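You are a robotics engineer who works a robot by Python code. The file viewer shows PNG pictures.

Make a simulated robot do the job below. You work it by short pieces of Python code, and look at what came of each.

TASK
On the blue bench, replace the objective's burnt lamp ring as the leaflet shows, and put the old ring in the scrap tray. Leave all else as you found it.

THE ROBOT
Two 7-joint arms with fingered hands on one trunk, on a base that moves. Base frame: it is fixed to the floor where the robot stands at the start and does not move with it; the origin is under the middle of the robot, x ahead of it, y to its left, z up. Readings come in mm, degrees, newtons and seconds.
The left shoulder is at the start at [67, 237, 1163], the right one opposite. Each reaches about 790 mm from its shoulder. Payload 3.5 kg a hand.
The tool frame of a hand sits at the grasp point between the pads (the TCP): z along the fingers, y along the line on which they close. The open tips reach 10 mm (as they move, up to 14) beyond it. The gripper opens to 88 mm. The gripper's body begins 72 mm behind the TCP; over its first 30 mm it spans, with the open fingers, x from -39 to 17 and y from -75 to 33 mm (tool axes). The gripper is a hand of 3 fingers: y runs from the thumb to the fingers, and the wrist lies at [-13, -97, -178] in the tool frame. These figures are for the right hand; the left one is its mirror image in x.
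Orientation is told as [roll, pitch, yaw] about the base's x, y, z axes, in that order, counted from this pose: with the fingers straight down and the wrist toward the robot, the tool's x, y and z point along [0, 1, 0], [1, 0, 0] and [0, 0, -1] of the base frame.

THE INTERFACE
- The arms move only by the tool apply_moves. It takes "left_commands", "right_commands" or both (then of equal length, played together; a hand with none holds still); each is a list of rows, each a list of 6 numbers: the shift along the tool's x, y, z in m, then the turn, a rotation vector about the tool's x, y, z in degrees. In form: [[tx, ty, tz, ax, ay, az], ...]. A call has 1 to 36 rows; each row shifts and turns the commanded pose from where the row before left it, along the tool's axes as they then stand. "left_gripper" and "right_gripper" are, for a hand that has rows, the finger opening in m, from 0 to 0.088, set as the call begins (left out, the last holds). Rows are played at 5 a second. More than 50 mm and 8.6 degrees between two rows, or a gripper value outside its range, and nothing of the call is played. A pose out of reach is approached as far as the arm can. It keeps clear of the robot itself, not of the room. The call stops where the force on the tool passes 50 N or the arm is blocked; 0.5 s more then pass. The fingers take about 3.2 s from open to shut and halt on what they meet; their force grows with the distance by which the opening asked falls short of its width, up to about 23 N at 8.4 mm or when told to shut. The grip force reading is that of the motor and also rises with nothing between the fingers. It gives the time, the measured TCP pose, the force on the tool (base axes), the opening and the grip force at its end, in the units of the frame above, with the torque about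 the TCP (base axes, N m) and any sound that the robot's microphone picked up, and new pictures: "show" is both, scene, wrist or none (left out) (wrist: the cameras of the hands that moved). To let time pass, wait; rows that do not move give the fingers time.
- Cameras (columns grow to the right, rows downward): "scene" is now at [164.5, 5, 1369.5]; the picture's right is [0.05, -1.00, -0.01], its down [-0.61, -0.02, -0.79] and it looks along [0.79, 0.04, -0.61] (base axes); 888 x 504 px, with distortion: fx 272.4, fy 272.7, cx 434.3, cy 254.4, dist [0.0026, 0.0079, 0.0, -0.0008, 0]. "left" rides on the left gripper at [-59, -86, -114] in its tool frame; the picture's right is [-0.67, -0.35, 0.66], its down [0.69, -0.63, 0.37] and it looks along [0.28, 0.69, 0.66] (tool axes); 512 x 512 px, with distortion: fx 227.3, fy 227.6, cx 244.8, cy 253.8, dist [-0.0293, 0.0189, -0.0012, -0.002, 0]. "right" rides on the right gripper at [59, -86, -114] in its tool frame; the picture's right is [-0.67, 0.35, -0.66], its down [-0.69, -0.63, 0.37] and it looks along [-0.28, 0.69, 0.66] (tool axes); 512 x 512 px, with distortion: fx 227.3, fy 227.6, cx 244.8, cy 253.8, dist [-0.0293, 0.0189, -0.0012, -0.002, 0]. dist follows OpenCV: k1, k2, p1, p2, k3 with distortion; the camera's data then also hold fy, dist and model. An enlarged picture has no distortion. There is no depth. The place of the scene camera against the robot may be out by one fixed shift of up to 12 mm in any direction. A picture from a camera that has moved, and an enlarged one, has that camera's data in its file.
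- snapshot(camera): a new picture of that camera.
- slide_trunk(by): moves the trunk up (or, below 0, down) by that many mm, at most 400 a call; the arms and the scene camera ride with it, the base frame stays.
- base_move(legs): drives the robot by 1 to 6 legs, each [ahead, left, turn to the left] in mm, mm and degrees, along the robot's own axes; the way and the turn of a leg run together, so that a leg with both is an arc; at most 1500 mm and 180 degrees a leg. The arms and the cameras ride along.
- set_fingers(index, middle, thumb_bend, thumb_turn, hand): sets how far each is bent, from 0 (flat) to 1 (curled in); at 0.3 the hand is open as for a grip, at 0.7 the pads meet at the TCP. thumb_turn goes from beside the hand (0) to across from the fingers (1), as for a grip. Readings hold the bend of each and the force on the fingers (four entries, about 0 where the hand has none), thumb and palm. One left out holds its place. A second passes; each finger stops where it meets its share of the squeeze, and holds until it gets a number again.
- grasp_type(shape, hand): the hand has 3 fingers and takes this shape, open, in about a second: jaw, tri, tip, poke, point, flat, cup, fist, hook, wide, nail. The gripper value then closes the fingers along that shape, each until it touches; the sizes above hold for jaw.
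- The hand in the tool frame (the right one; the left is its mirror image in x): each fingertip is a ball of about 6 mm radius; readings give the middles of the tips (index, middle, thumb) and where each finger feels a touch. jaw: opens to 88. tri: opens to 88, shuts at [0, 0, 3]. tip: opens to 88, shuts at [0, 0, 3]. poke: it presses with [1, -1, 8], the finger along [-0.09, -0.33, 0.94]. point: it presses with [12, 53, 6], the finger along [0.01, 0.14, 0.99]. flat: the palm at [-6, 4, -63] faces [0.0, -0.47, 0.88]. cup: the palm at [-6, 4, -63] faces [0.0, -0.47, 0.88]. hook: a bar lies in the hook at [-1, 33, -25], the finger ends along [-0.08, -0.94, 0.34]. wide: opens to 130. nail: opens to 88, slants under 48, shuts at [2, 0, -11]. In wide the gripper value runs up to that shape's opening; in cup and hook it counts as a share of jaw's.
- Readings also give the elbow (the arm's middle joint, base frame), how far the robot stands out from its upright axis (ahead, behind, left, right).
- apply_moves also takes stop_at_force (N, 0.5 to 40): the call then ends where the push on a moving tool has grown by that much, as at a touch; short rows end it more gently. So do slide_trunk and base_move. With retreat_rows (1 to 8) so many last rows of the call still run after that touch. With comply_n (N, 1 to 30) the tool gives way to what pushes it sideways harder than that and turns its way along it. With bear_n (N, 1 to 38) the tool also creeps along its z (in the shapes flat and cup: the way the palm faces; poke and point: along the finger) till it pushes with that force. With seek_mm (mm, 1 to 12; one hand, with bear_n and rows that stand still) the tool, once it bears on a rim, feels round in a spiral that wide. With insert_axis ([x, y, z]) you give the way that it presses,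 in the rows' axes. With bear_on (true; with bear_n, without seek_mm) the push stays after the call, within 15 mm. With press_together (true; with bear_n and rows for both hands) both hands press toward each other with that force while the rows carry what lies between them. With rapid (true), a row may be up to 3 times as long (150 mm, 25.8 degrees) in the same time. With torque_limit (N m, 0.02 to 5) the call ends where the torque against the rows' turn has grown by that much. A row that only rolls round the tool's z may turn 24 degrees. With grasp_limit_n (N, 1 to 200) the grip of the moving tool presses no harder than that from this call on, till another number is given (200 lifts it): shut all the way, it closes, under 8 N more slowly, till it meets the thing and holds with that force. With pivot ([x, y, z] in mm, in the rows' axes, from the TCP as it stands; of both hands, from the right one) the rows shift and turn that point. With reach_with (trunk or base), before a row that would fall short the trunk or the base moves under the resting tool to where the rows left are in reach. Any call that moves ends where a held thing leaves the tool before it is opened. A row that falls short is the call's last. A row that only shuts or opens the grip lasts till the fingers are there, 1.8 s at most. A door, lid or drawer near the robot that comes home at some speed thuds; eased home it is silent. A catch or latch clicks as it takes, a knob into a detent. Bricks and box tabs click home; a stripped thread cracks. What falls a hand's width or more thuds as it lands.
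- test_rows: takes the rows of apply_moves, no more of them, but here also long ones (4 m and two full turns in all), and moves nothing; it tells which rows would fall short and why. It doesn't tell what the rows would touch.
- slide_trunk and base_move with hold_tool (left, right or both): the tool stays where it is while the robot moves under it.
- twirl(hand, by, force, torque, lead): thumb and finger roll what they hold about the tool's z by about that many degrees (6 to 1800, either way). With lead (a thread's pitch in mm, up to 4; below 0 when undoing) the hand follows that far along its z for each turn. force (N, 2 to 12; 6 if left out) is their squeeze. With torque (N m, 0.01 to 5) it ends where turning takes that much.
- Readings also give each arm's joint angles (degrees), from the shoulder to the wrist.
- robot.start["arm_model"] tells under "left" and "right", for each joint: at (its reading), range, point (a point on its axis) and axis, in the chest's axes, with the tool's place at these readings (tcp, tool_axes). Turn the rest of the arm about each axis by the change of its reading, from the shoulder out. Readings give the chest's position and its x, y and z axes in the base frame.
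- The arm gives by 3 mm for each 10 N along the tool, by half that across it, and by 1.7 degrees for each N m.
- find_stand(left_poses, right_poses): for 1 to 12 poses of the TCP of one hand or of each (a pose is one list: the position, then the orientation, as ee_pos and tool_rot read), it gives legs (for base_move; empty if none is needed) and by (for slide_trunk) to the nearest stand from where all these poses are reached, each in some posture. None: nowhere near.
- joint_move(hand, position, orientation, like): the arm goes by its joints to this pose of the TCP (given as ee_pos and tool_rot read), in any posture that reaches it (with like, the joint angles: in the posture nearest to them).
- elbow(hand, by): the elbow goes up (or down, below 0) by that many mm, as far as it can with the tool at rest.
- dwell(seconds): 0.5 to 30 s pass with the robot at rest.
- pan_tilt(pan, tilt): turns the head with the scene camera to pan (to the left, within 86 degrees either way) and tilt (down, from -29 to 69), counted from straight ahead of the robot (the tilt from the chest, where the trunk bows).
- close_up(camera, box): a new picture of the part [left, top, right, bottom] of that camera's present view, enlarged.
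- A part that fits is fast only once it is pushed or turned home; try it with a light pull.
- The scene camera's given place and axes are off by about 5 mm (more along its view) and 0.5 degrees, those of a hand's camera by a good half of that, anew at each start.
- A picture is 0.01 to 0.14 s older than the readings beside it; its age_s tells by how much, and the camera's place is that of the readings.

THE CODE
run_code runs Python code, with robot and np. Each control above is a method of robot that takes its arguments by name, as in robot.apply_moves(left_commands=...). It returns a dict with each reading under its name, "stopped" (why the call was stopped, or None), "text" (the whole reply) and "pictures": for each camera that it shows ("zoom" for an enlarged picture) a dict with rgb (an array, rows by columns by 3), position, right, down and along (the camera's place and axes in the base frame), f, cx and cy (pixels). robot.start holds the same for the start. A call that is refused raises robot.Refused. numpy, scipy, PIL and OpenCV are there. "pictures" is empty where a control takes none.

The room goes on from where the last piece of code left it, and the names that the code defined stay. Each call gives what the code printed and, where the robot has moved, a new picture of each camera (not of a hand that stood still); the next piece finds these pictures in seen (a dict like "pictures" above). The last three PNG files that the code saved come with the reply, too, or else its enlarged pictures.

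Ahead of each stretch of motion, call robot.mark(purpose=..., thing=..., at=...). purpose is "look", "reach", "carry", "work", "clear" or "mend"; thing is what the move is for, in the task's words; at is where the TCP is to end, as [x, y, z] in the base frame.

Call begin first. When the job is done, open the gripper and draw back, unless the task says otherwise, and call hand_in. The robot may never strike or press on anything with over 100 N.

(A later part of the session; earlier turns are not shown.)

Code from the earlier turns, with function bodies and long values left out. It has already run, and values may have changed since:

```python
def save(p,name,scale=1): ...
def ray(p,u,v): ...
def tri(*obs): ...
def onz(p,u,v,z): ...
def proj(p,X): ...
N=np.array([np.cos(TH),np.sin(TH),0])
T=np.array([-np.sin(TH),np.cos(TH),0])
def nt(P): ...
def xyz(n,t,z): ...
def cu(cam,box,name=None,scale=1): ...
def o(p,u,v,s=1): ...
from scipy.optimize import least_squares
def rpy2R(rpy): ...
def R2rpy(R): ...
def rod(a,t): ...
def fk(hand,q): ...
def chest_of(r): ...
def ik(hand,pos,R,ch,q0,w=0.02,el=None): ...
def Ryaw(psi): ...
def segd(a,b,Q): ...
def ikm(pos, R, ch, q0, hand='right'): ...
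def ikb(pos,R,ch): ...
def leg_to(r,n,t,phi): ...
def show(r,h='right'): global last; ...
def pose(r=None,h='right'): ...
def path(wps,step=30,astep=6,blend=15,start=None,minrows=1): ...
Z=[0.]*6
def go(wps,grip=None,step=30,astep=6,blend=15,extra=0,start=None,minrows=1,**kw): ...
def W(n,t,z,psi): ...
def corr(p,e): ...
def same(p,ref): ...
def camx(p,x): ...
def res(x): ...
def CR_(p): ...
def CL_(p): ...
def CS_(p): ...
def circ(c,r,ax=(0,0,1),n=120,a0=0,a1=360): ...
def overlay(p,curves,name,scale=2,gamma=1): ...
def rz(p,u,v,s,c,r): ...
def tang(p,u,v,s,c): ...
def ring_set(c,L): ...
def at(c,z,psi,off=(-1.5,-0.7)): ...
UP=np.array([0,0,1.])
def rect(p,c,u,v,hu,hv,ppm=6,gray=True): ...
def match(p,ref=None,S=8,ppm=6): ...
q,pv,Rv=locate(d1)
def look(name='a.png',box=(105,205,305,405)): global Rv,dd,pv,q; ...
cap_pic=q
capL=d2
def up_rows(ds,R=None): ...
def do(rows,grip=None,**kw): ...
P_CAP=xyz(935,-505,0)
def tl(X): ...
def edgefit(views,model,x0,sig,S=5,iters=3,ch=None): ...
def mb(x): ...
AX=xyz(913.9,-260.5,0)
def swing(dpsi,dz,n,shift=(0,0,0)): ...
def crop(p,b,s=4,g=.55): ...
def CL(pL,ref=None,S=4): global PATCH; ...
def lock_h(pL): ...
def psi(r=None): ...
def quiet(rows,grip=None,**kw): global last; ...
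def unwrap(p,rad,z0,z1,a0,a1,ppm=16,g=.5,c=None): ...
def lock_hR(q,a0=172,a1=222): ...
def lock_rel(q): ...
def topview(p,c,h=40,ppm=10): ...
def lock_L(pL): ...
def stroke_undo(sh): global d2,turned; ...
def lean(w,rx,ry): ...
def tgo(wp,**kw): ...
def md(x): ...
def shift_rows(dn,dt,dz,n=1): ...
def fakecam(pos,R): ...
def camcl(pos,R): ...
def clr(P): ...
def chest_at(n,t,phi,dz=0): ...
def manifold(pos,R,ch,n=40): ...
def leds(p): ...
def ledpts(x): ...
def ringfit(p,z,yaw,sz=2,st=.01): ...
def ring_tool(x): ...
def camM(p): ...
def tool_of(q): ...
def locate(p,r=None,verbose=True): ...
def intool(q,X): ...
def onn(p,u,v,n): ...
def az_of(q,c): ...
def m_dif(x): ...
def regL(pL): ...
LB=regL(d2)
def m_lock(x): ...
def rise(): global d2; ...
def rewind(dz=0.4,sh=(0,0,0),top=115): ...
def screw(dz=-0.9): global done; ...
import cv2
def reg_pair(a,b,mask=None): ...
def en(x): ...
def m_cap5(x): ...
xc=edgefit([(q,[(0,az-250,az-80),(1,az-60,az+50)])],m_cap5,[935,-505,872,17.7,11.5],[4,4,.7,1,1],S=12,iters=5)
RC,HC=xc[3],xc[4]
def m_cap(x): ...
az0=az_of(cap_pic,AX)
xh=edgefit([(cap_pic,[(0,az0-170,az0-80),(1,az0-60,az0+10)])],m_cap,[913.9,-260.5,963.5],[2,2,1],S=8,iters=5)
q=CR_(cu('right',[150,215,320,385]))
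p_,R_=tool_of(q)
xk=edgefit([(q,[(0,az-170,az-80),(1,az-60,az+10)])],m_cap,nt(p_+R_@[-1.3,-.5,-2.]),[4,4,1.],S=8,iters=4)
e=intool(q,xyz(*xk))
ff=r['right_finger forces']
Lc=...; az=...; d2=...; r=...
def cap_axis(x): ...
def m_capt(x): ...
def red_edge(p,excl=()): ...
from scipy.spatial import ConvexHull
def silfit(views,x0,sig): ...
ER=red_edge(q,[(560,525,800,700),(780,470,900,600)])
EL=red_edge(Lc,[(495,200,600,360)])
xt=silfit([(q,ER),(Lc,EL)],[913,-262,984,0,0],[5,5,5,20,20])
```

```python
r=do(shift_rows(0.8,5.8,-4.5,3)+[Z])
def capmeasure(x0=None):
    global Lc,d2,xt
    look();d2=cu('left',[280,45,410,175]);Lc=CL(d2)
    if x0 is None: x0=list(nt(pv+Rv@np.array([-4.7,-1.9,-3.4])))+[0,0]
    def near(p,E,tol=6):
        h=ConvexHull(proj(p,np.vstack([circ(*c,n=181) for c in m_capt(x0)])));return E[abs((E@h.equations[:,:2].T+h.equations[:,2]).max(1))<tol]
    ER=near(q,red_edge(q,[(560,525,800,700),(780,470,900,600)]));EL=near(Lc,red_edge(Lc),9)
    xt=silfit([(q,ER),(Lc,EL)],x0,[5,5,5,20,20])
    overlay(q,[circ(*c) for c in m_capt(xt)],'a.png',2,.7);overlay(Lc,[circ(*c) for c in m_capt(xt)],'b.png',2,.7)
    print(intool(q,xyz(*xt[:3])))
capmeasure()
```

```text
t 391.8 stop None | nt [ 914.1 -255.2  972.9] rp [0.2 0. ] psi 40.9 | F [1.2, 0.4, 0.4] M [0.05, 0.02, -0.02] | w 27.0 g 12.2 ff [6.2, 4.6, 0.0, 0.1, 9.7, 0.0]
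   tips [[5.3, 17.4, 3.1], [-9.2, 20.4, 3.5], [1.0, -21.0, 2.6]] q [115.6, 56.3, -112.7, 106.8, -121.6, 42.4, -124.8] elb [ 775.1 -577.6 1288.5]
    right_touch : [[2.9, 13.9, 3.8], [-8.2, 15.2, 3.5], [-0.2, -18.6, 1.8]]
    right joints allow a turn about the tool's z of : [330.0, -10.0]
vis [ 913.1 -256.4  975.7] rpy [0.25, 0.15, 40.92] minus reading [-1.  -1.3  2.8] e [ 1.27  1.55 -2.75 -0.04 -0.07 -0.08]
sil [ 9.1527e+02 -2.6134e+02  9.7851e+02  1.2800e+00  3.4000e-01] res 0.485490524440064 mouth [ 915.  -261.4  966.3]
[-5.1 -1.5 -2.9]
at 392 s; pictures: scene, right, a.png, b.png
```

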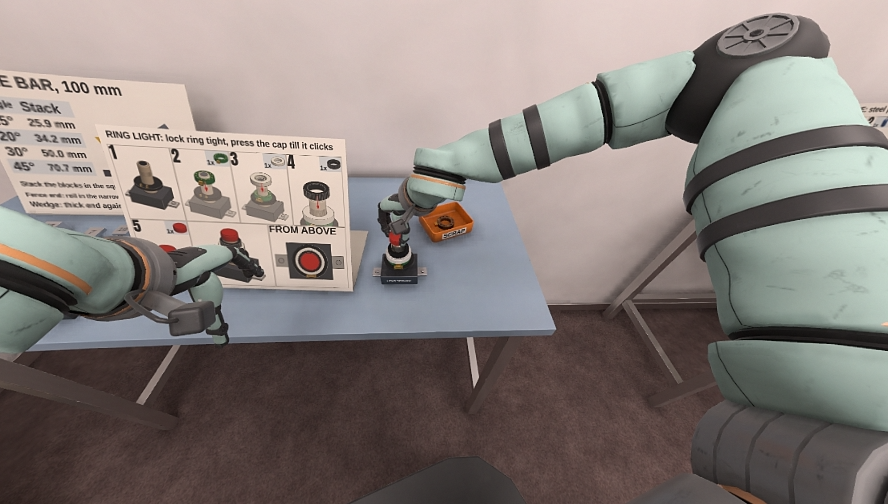

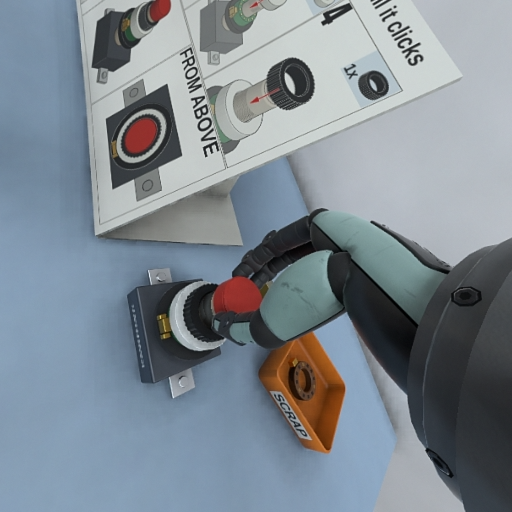

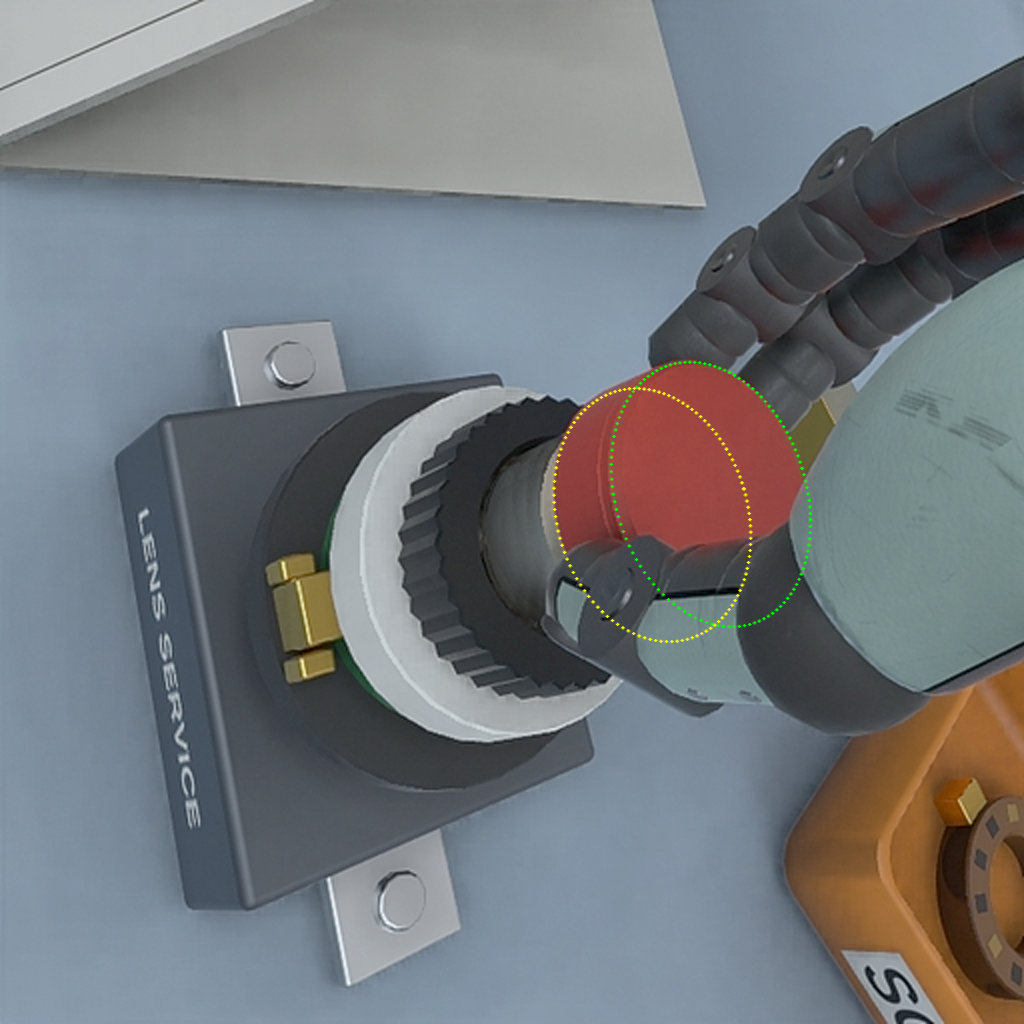

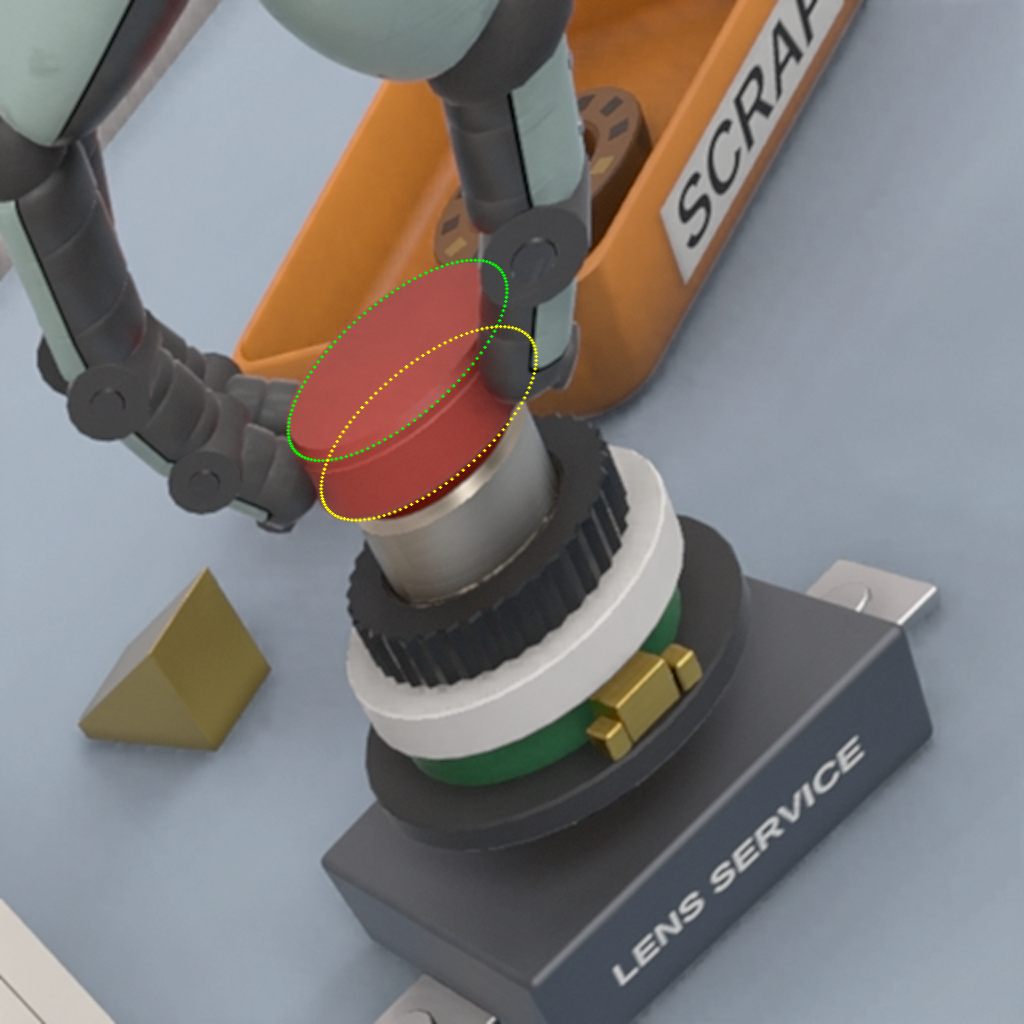

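```python
r=do(shift_rows(-0.5,0.8,-3,2)+up_rows([-1.5]*9),stop_at_force=4)
print(r.get('heard'))
capmeasure()
```

```text
t 393.7 stop stopped in row 7 (right hand): the force on the tool changed by as much as was asked; the commanded pose now lies on the row's line, as far along as the tool got | nt [ 912.1 -254.2  967.8] rp [0.2 0.1] psi 40.8 | F [-0.7, -1.3, 0.6] M [-0.01, 0.0, -0.02] | w 26.3 g 18.3 ff [8.3, 6.8, 0.0, 0.0, 15.0, 0.1]
   tips [[5.0, 16.3, 2.8], [-10.2, 18.7, 2.7], [1.0, -21.0, 2.6]] q [114.8, 55.6, -112.6, 106.7, -123.0, 42.5, -123.5] elb [ 775.5 -573.4 1285.5]
    right_touch : [[2.6, 13.6, 2.4], [-7.5, 15.9, 2.7], [-1.5, -16.9, 1.8]]
    right joints allow a turn about the tool's z of : [330.0, -20.0]
    stopped in row 7 (right hand) : the force on the tool changed by as much as was asked; the commanded pose now lies on the row's line, as far along as the tool got
None
vis [ 912.  -254.1  968.6] rpy [0.32, 0.16, 40.88] minus reading [-0.   0.1  0.8] e [ 1.01  0.46 -1.6   0.01 -0.07 -0.01]
sil [ 914.29 -259.29  972.58    1.21    3.27] res 0.48523136089845587 mouth [ 914.  -260.   960.4]
[-5.4 -1.7 -4. ]
at 394 s; pictures: scene, right, a.png, b.png
```

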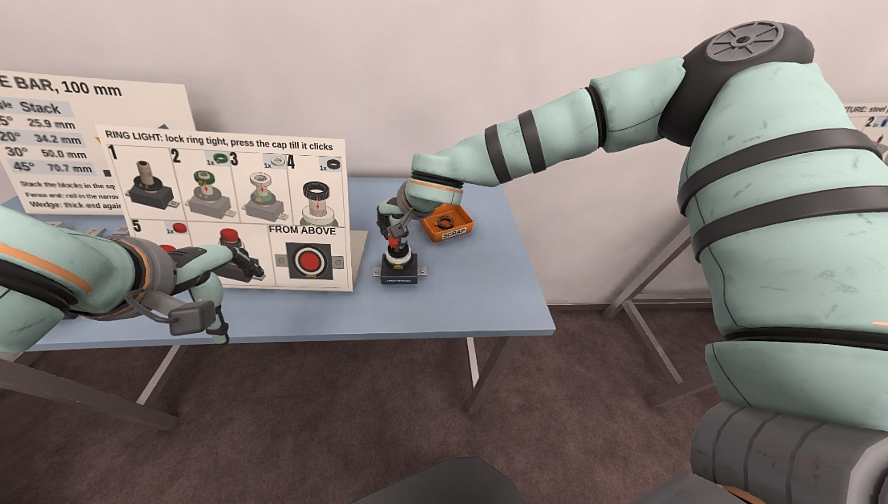

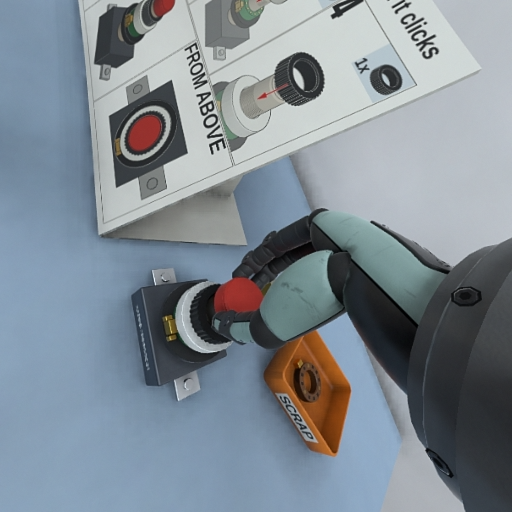

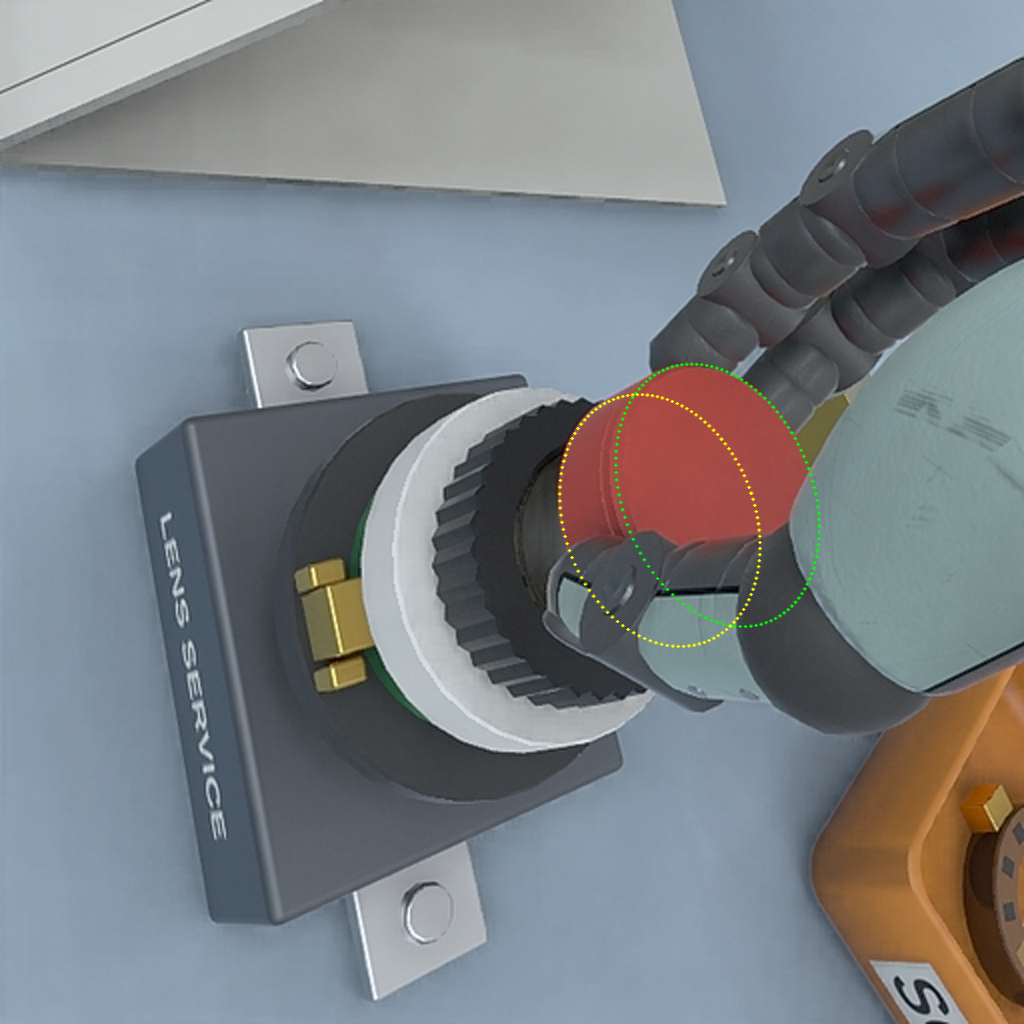

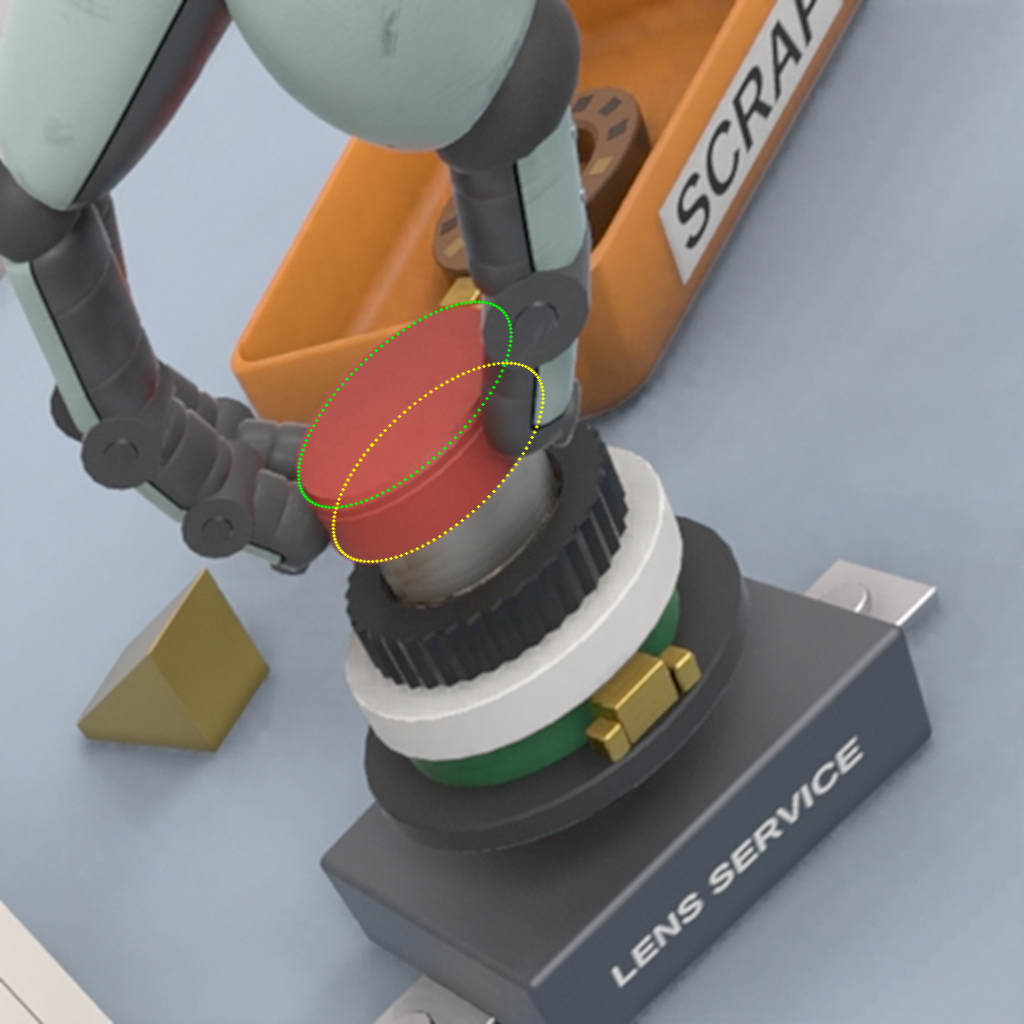

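```python
robot.mark(purpose='work',thing='cap',at=list(pv+[0,0,-9]))
r=do(shift_rows(0.2,-1.3,-0.8,1)+up_rows([-1.2]*11),stop_at_force=8)
print(r.get('heard'))
capmeasure()
```

```text
t 396.5 stop stopped in row 11 (right hand): the force on the tool changed by as much as was asked; the commanded pose now lies on the row's line, as far along as the tool got | nt [ 912.8 -255.2  961.1] rp [ 0.2 -0.1] psi 40.9 | F [-2.8, -0.8, 3.4] M [0.02, 0.03, 0.0] | w 25.6 g 17.8 ff [9.0, 6.6, 0.1, 0.0, 16.3, 0.0]
   tips [[5.0, 16.3, 2.8], [-9.3, 18.9, 2.9], [-0.5, -20.9, 1.4]] q [113.7, 55.5, -112.6, 106.5, -124.6, 42.0, -122.5] elb [ 778.1 -573.5 1278.7]
    right_touch : [[3.0, 12.8, 3.4], [-7.9, 15.7, 2.9], [-1.6, -17.6, 2.0]]
    right joints allow a turn about the tool's z of : [330.0, -10.0]
    stopped in row 11 (right hand) : the force on the tool changed by as much as was asked; the commanded pose now lies on the row's line, as far along as the tool got
None
vis [ 912.6 -255.2  961.6] rpy [0.31, 0.06, 40.95] minus reading [-0.2  0.   0.5] e [ 0.21 -0.2  -2.37 -0.04 -0.03 -0.01]
sil [ 9.1458e+02 -2.6085e+02  9.6552e+02  6.3000e-01  1.9100e+00] res 0.49368983955015433 mouth [ 914.4 -261.3  953.3]
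[-5.5 -2.2 -3.9]
at 396 s; pictures: scene, right, a.png, b.png
```

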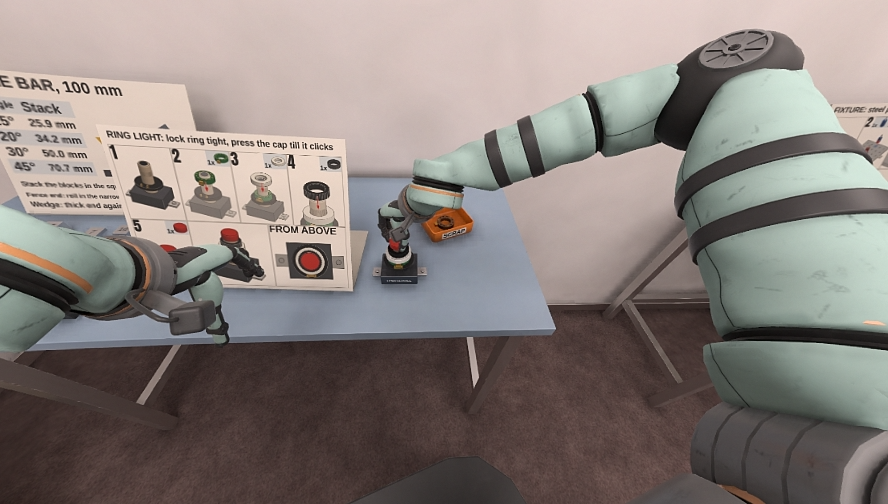

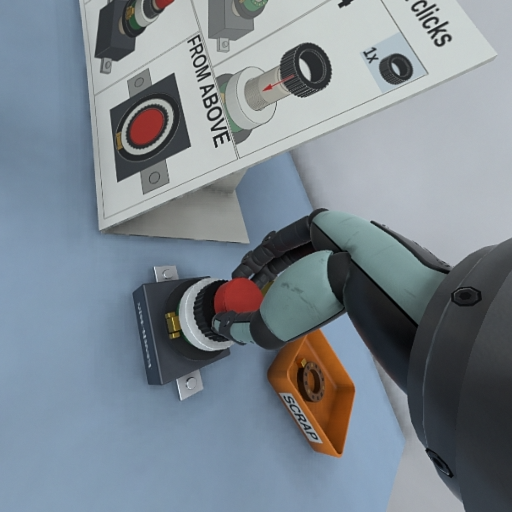

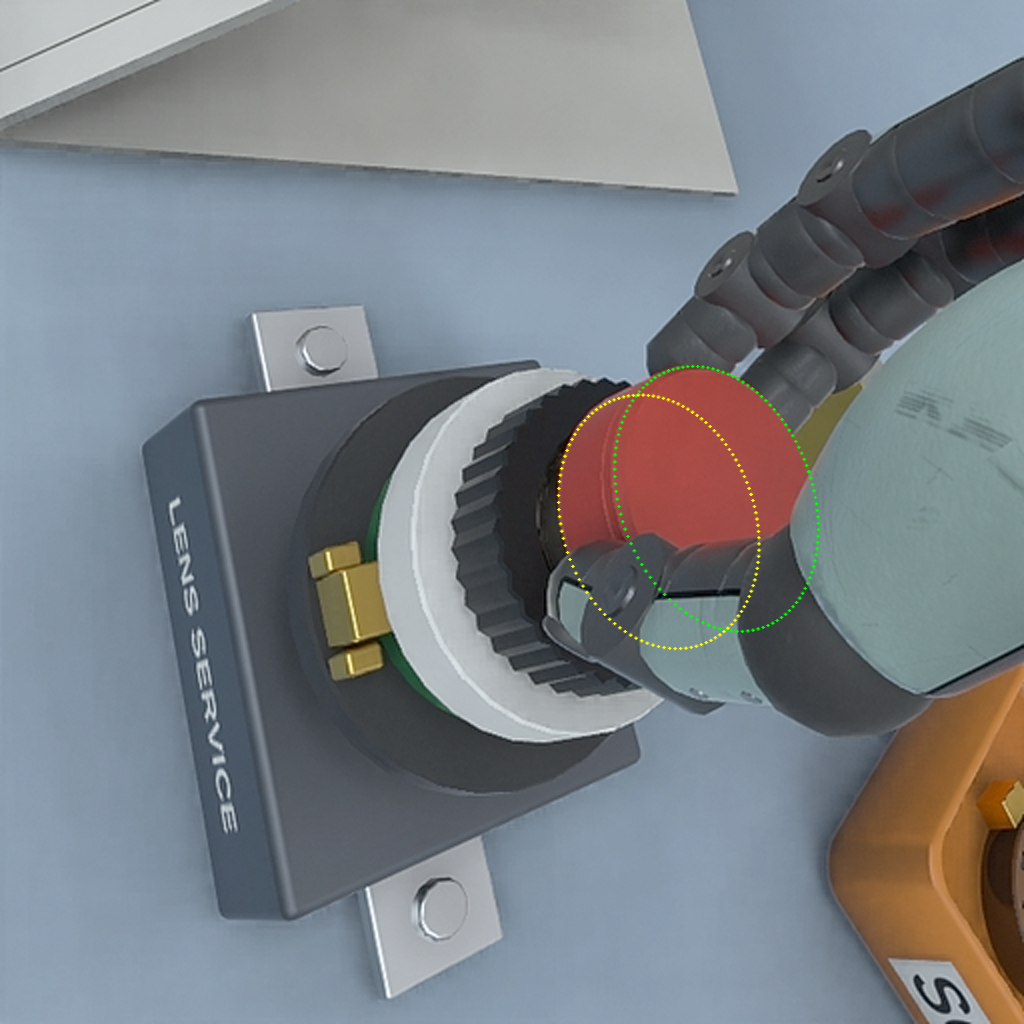

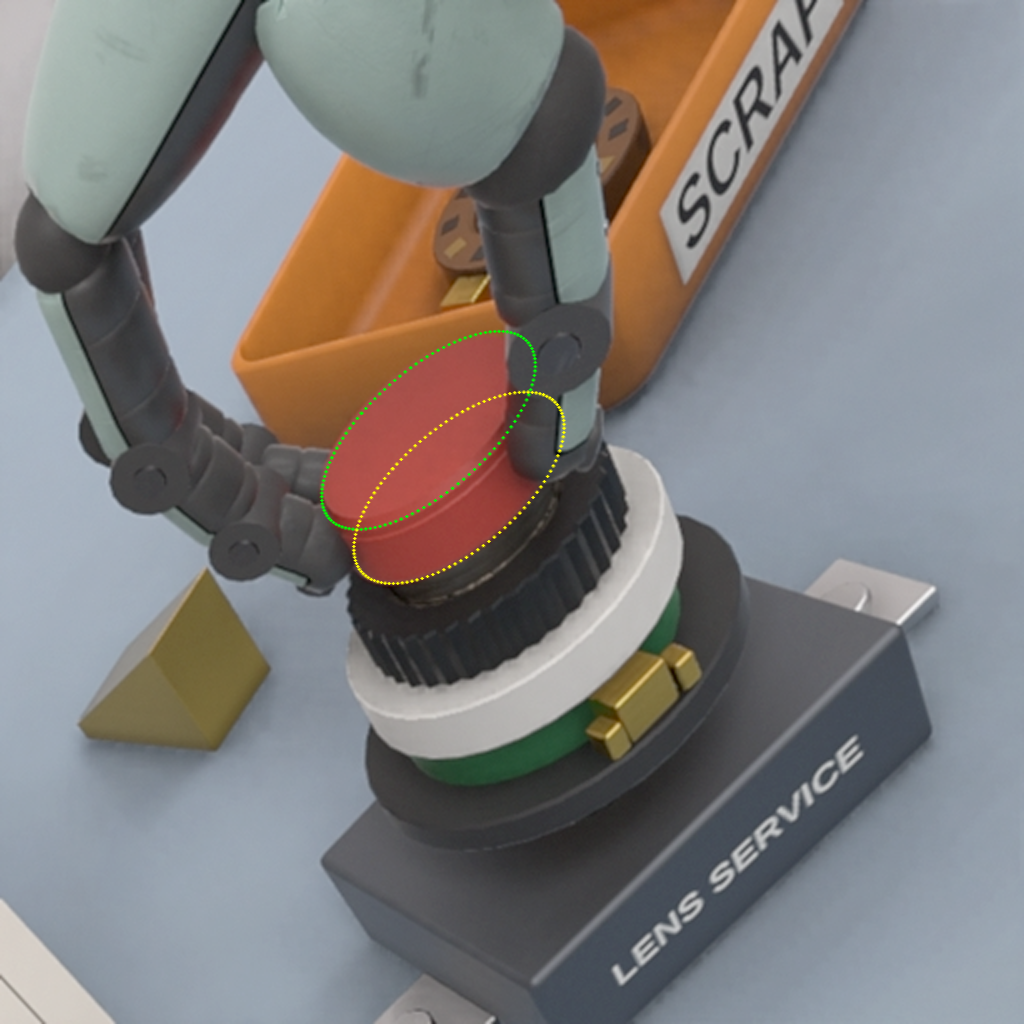

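```python
pre_click=(q,Lc,xt.copy())
r=do(shift_rows(-0.5,0,-1,1)+up_rows([-1.0]*10),stop_at_force=17)
print(r.get('heard'))
capmeasure(list(xt+[0,0,-1,0,0]))
```

```text
t 399.0 stop None | nt [ 911.9 -255.6  956.7] rp [ 0.1 -0.5] psi 40.9 | F [1.1, 1.5, 17.3] M [0.05, -0.05, -0.05] | w 26.4 g 18.2 ff [9.3, 9.3, 0.0, 0.1, 15.9, 0.0]
   tips [[5.0, 16.3, 2.8], [-10.1, 19.4, 1.6], [0.4, -19.7, 2.3]] q [112.9, 55.3, -112.4, 106.6, -126.5, 42.0, -121.1] elb [ 781.6 -572.  1275.3]
    right_touch : [[3.3, 13.5, 3.1], [-8.3, 16.5, 2.1], [-0.7, -17.4, 1.7]]
    right joints allow a turn about the tool's z of : [330.0, -20.0]
    heard : snap
snap
vis [ 911.4 -254.6  957.8] rpy [0.11, -0.36, 40.96] minus reading [-0.5  1.   1.1] e [ 0.77  0.35 -2.4  -0.06 -0.11  0.01]
sil [ 9.1421e+02 -2.6059e+02  9.6398e+02  7.2000e-01  1.4600e+00] res 0.4412027525518852 mouth [ 914.1 -260.9  951.7]
[-6.3 -1.8 -6.2]
at 399 s; pictures: scene, right, a.png, b.png
```

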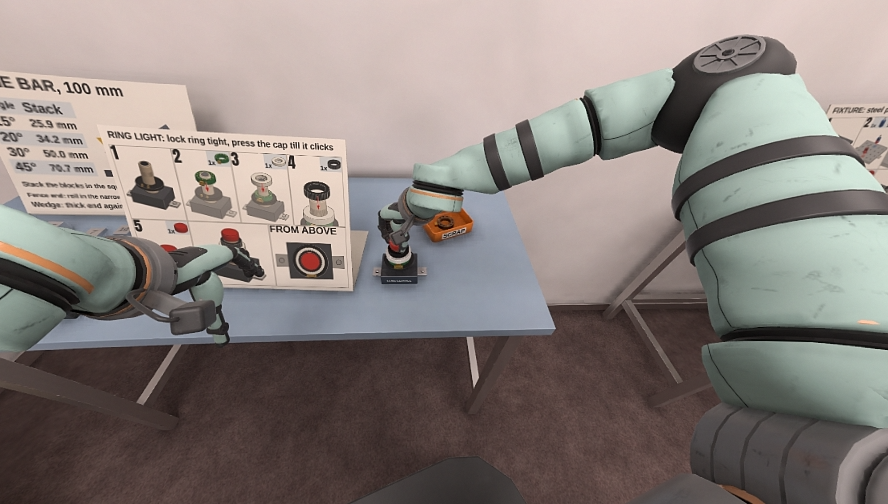

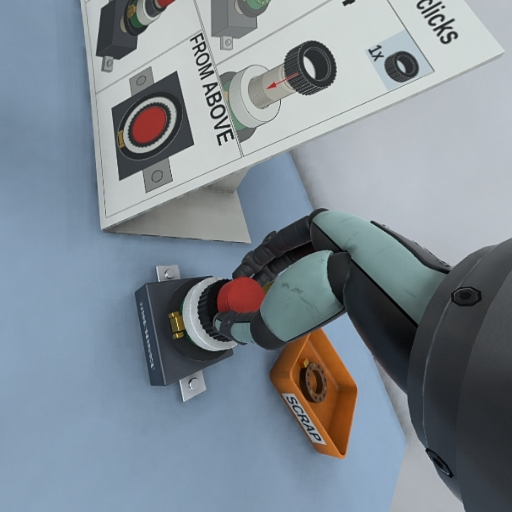

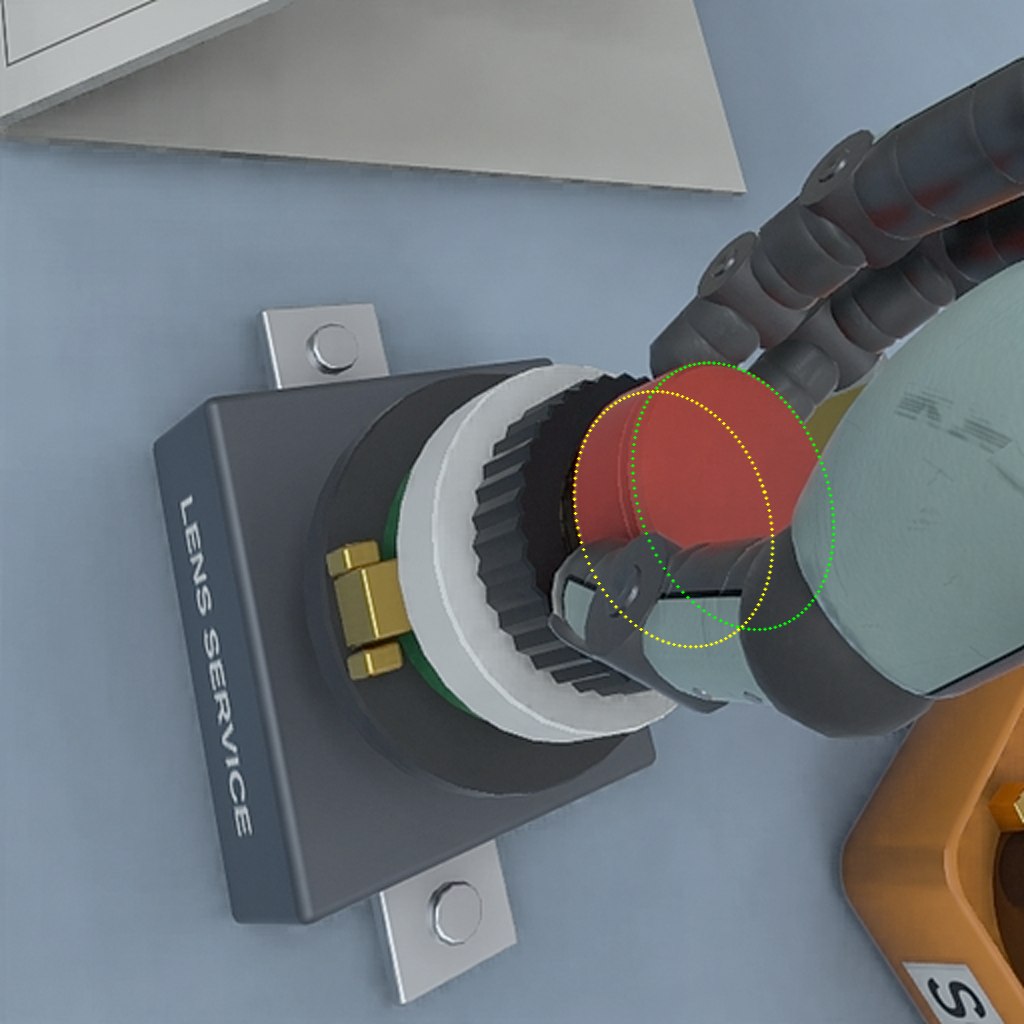

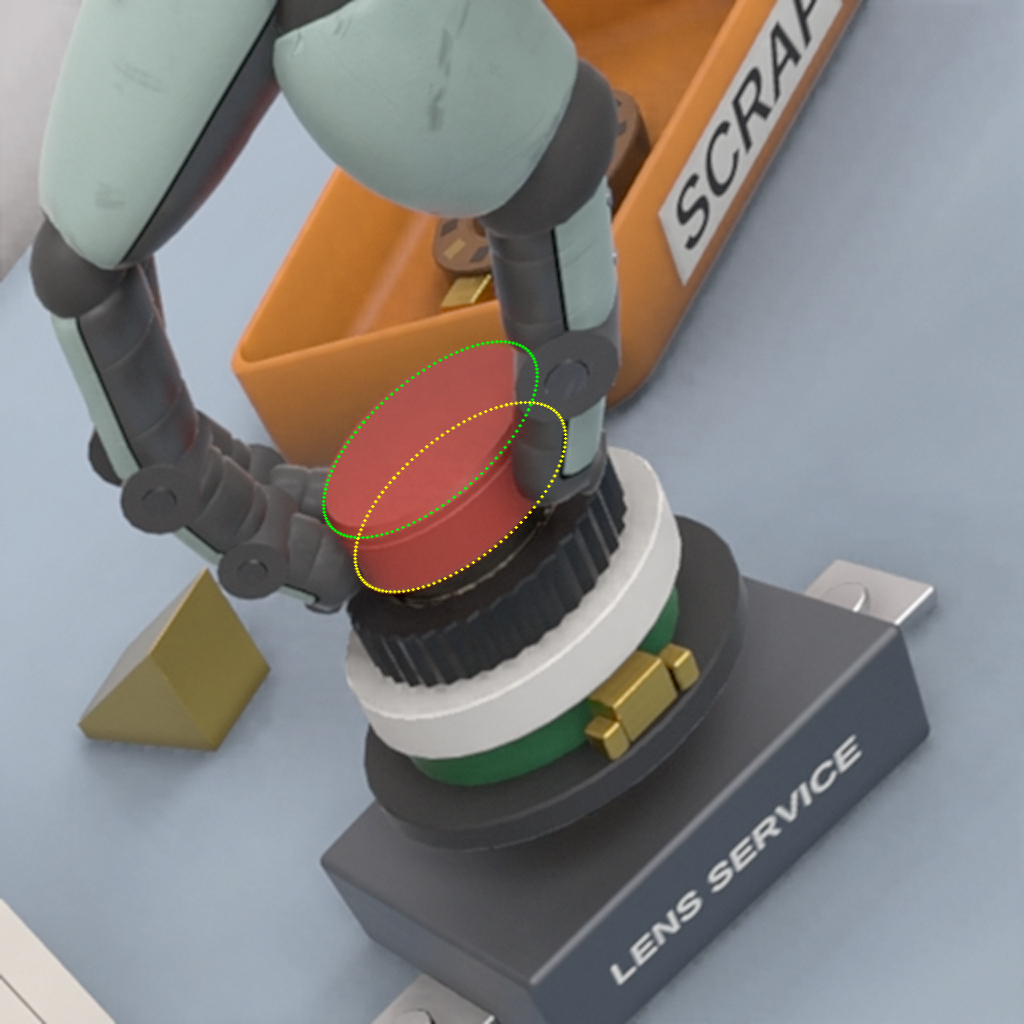

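```python
r=quiet(up_rows([2,2,2]))
f0=r['right_force'][2]
if f0>-2:
    r=quiet(up_rows([0.6]*8),stop_at_force=float(max(1.5,f0+3)))
print(r.get('heard'))
capmeasure(list(xt))
```

```text
t 399.8  [ 911.7 -253.7  958.6] psi 40.9 F [-1.5, -1.6, 7.1] Mz -0.02 ff [8.3, 7.4, 0.0, 0.0, 16.0, 0.1] [[3.0, 12.4, 3.4], [-8.3, 16.0, 3.3], [-1.4, -17.0, 2.0]] 
 t 401.6  [ 912.4 -256.6  959.2] psi 40.9 F [-4.1, 0.0, -0.5] Mz -0.03 ff [7.1, 6.5, 0.0, 0.0, 15.6, 0.1] [[4.8, 12.6, 3.3], [-7.9, 16.0, 3.9], [-0.6, -17.4, 2.1]] 
None
vis [ 911.7 -255.4  960.3] rpy [0.24, -0.17, 40.94] minus reading [-0.7  1.2  1.1] e [ 0.27  0.5  -1.69 -0.07 -0.08 -0.  ]
sil [ 9.1404e+02 -2.6078e+02  9.6452e+02  8.4000e-01  1.7200e+00] res 0.47384301691307656 mouth [ 913.9 -261.2  952.3]
[-5.6 -1.7 -4.3]
at 402 s; pictures: scene, a.png, b.png
```

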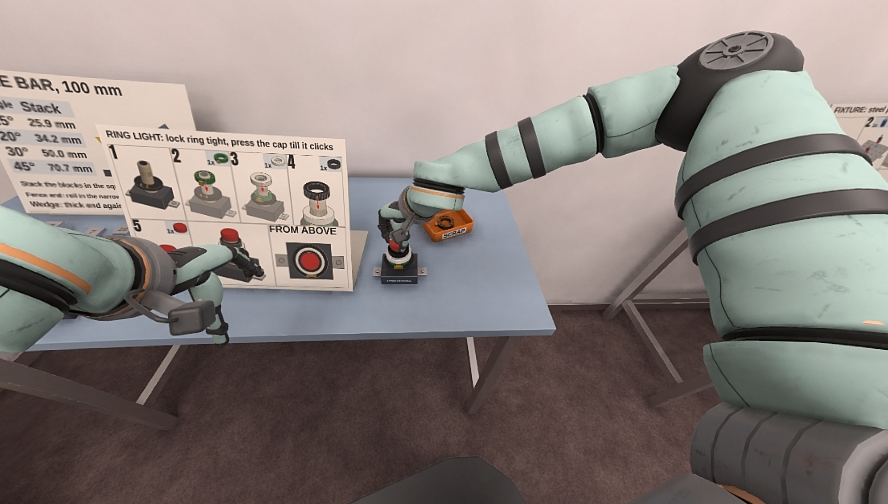

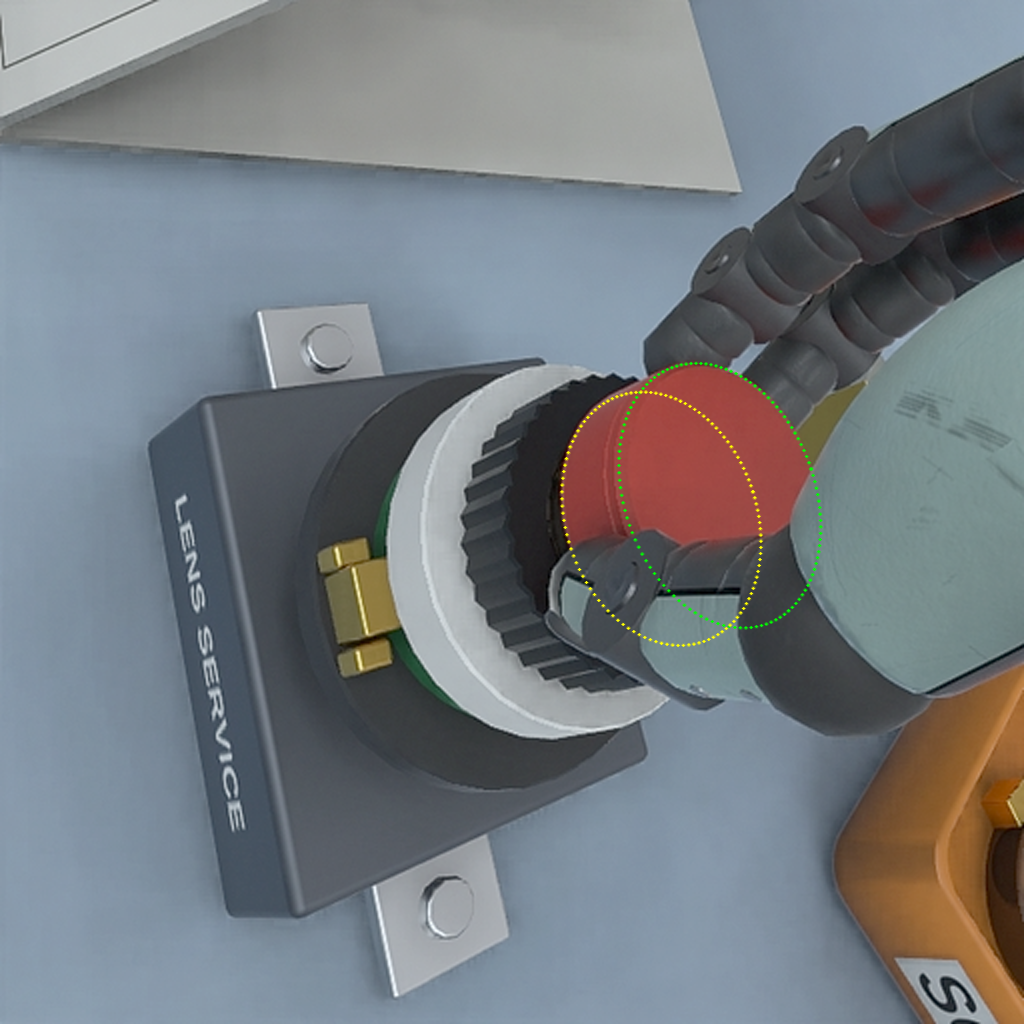

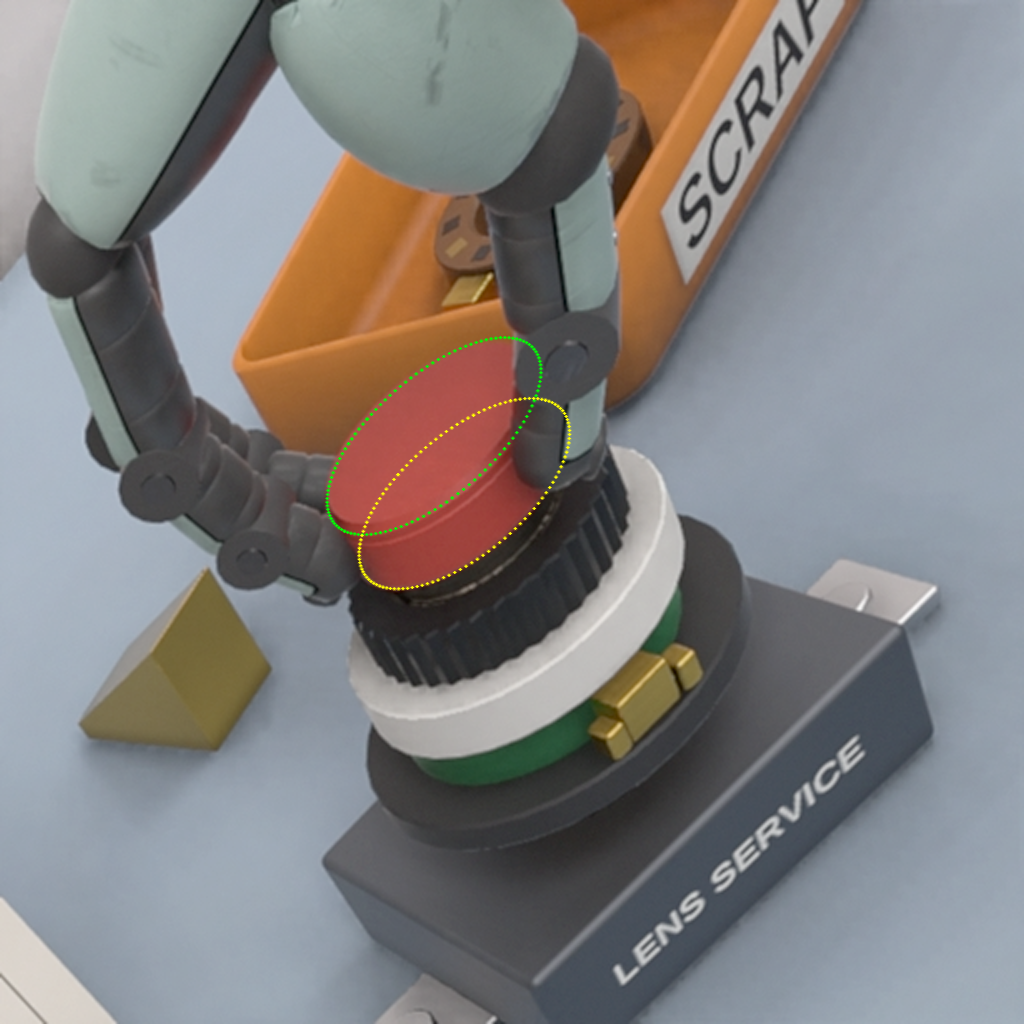

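```python
r=quiet(shift_rows(-0.5,0,2.4,4)+[Z,Z,Z],stop_at_force=4)
print(r.get('heard'))
capmeasure(list(xt))
```

```text
t 402.9 stopped in row 4 (right hand): the force on the tool changed by as much as was asked; the  [ 912.3 -256.5  959.5] psi 40.9 F [-2.5, 0.2, -2.1] Mz -0.06 ff [6.9, 6.7, 0.0, 0.1, 14.8, 0.0] [[4.2, 13.2, 3.9], [-8.4, 16.1, 3.6], [-1.2, -17.6, 2.4]] 
None
vis [ 911.6 -255.3  960.6] rpy [0.25, -0.21, 40.94] minus reading [-0.8  1.1  1.1] e [ 0.35  0.53 -1.7  -0.06 -0.09 -0.  ]
sil [ 9.1407e+02 -2.6078e+02  9.6449e+02  7.0000e-01  1.9000e+00] res 0.5793126304583212 mouth [ 913.9 -261.2  952.3]
[-5.7 -1.7 -4. ]
at 403 s; pictures: scene, a.png, b.png
```

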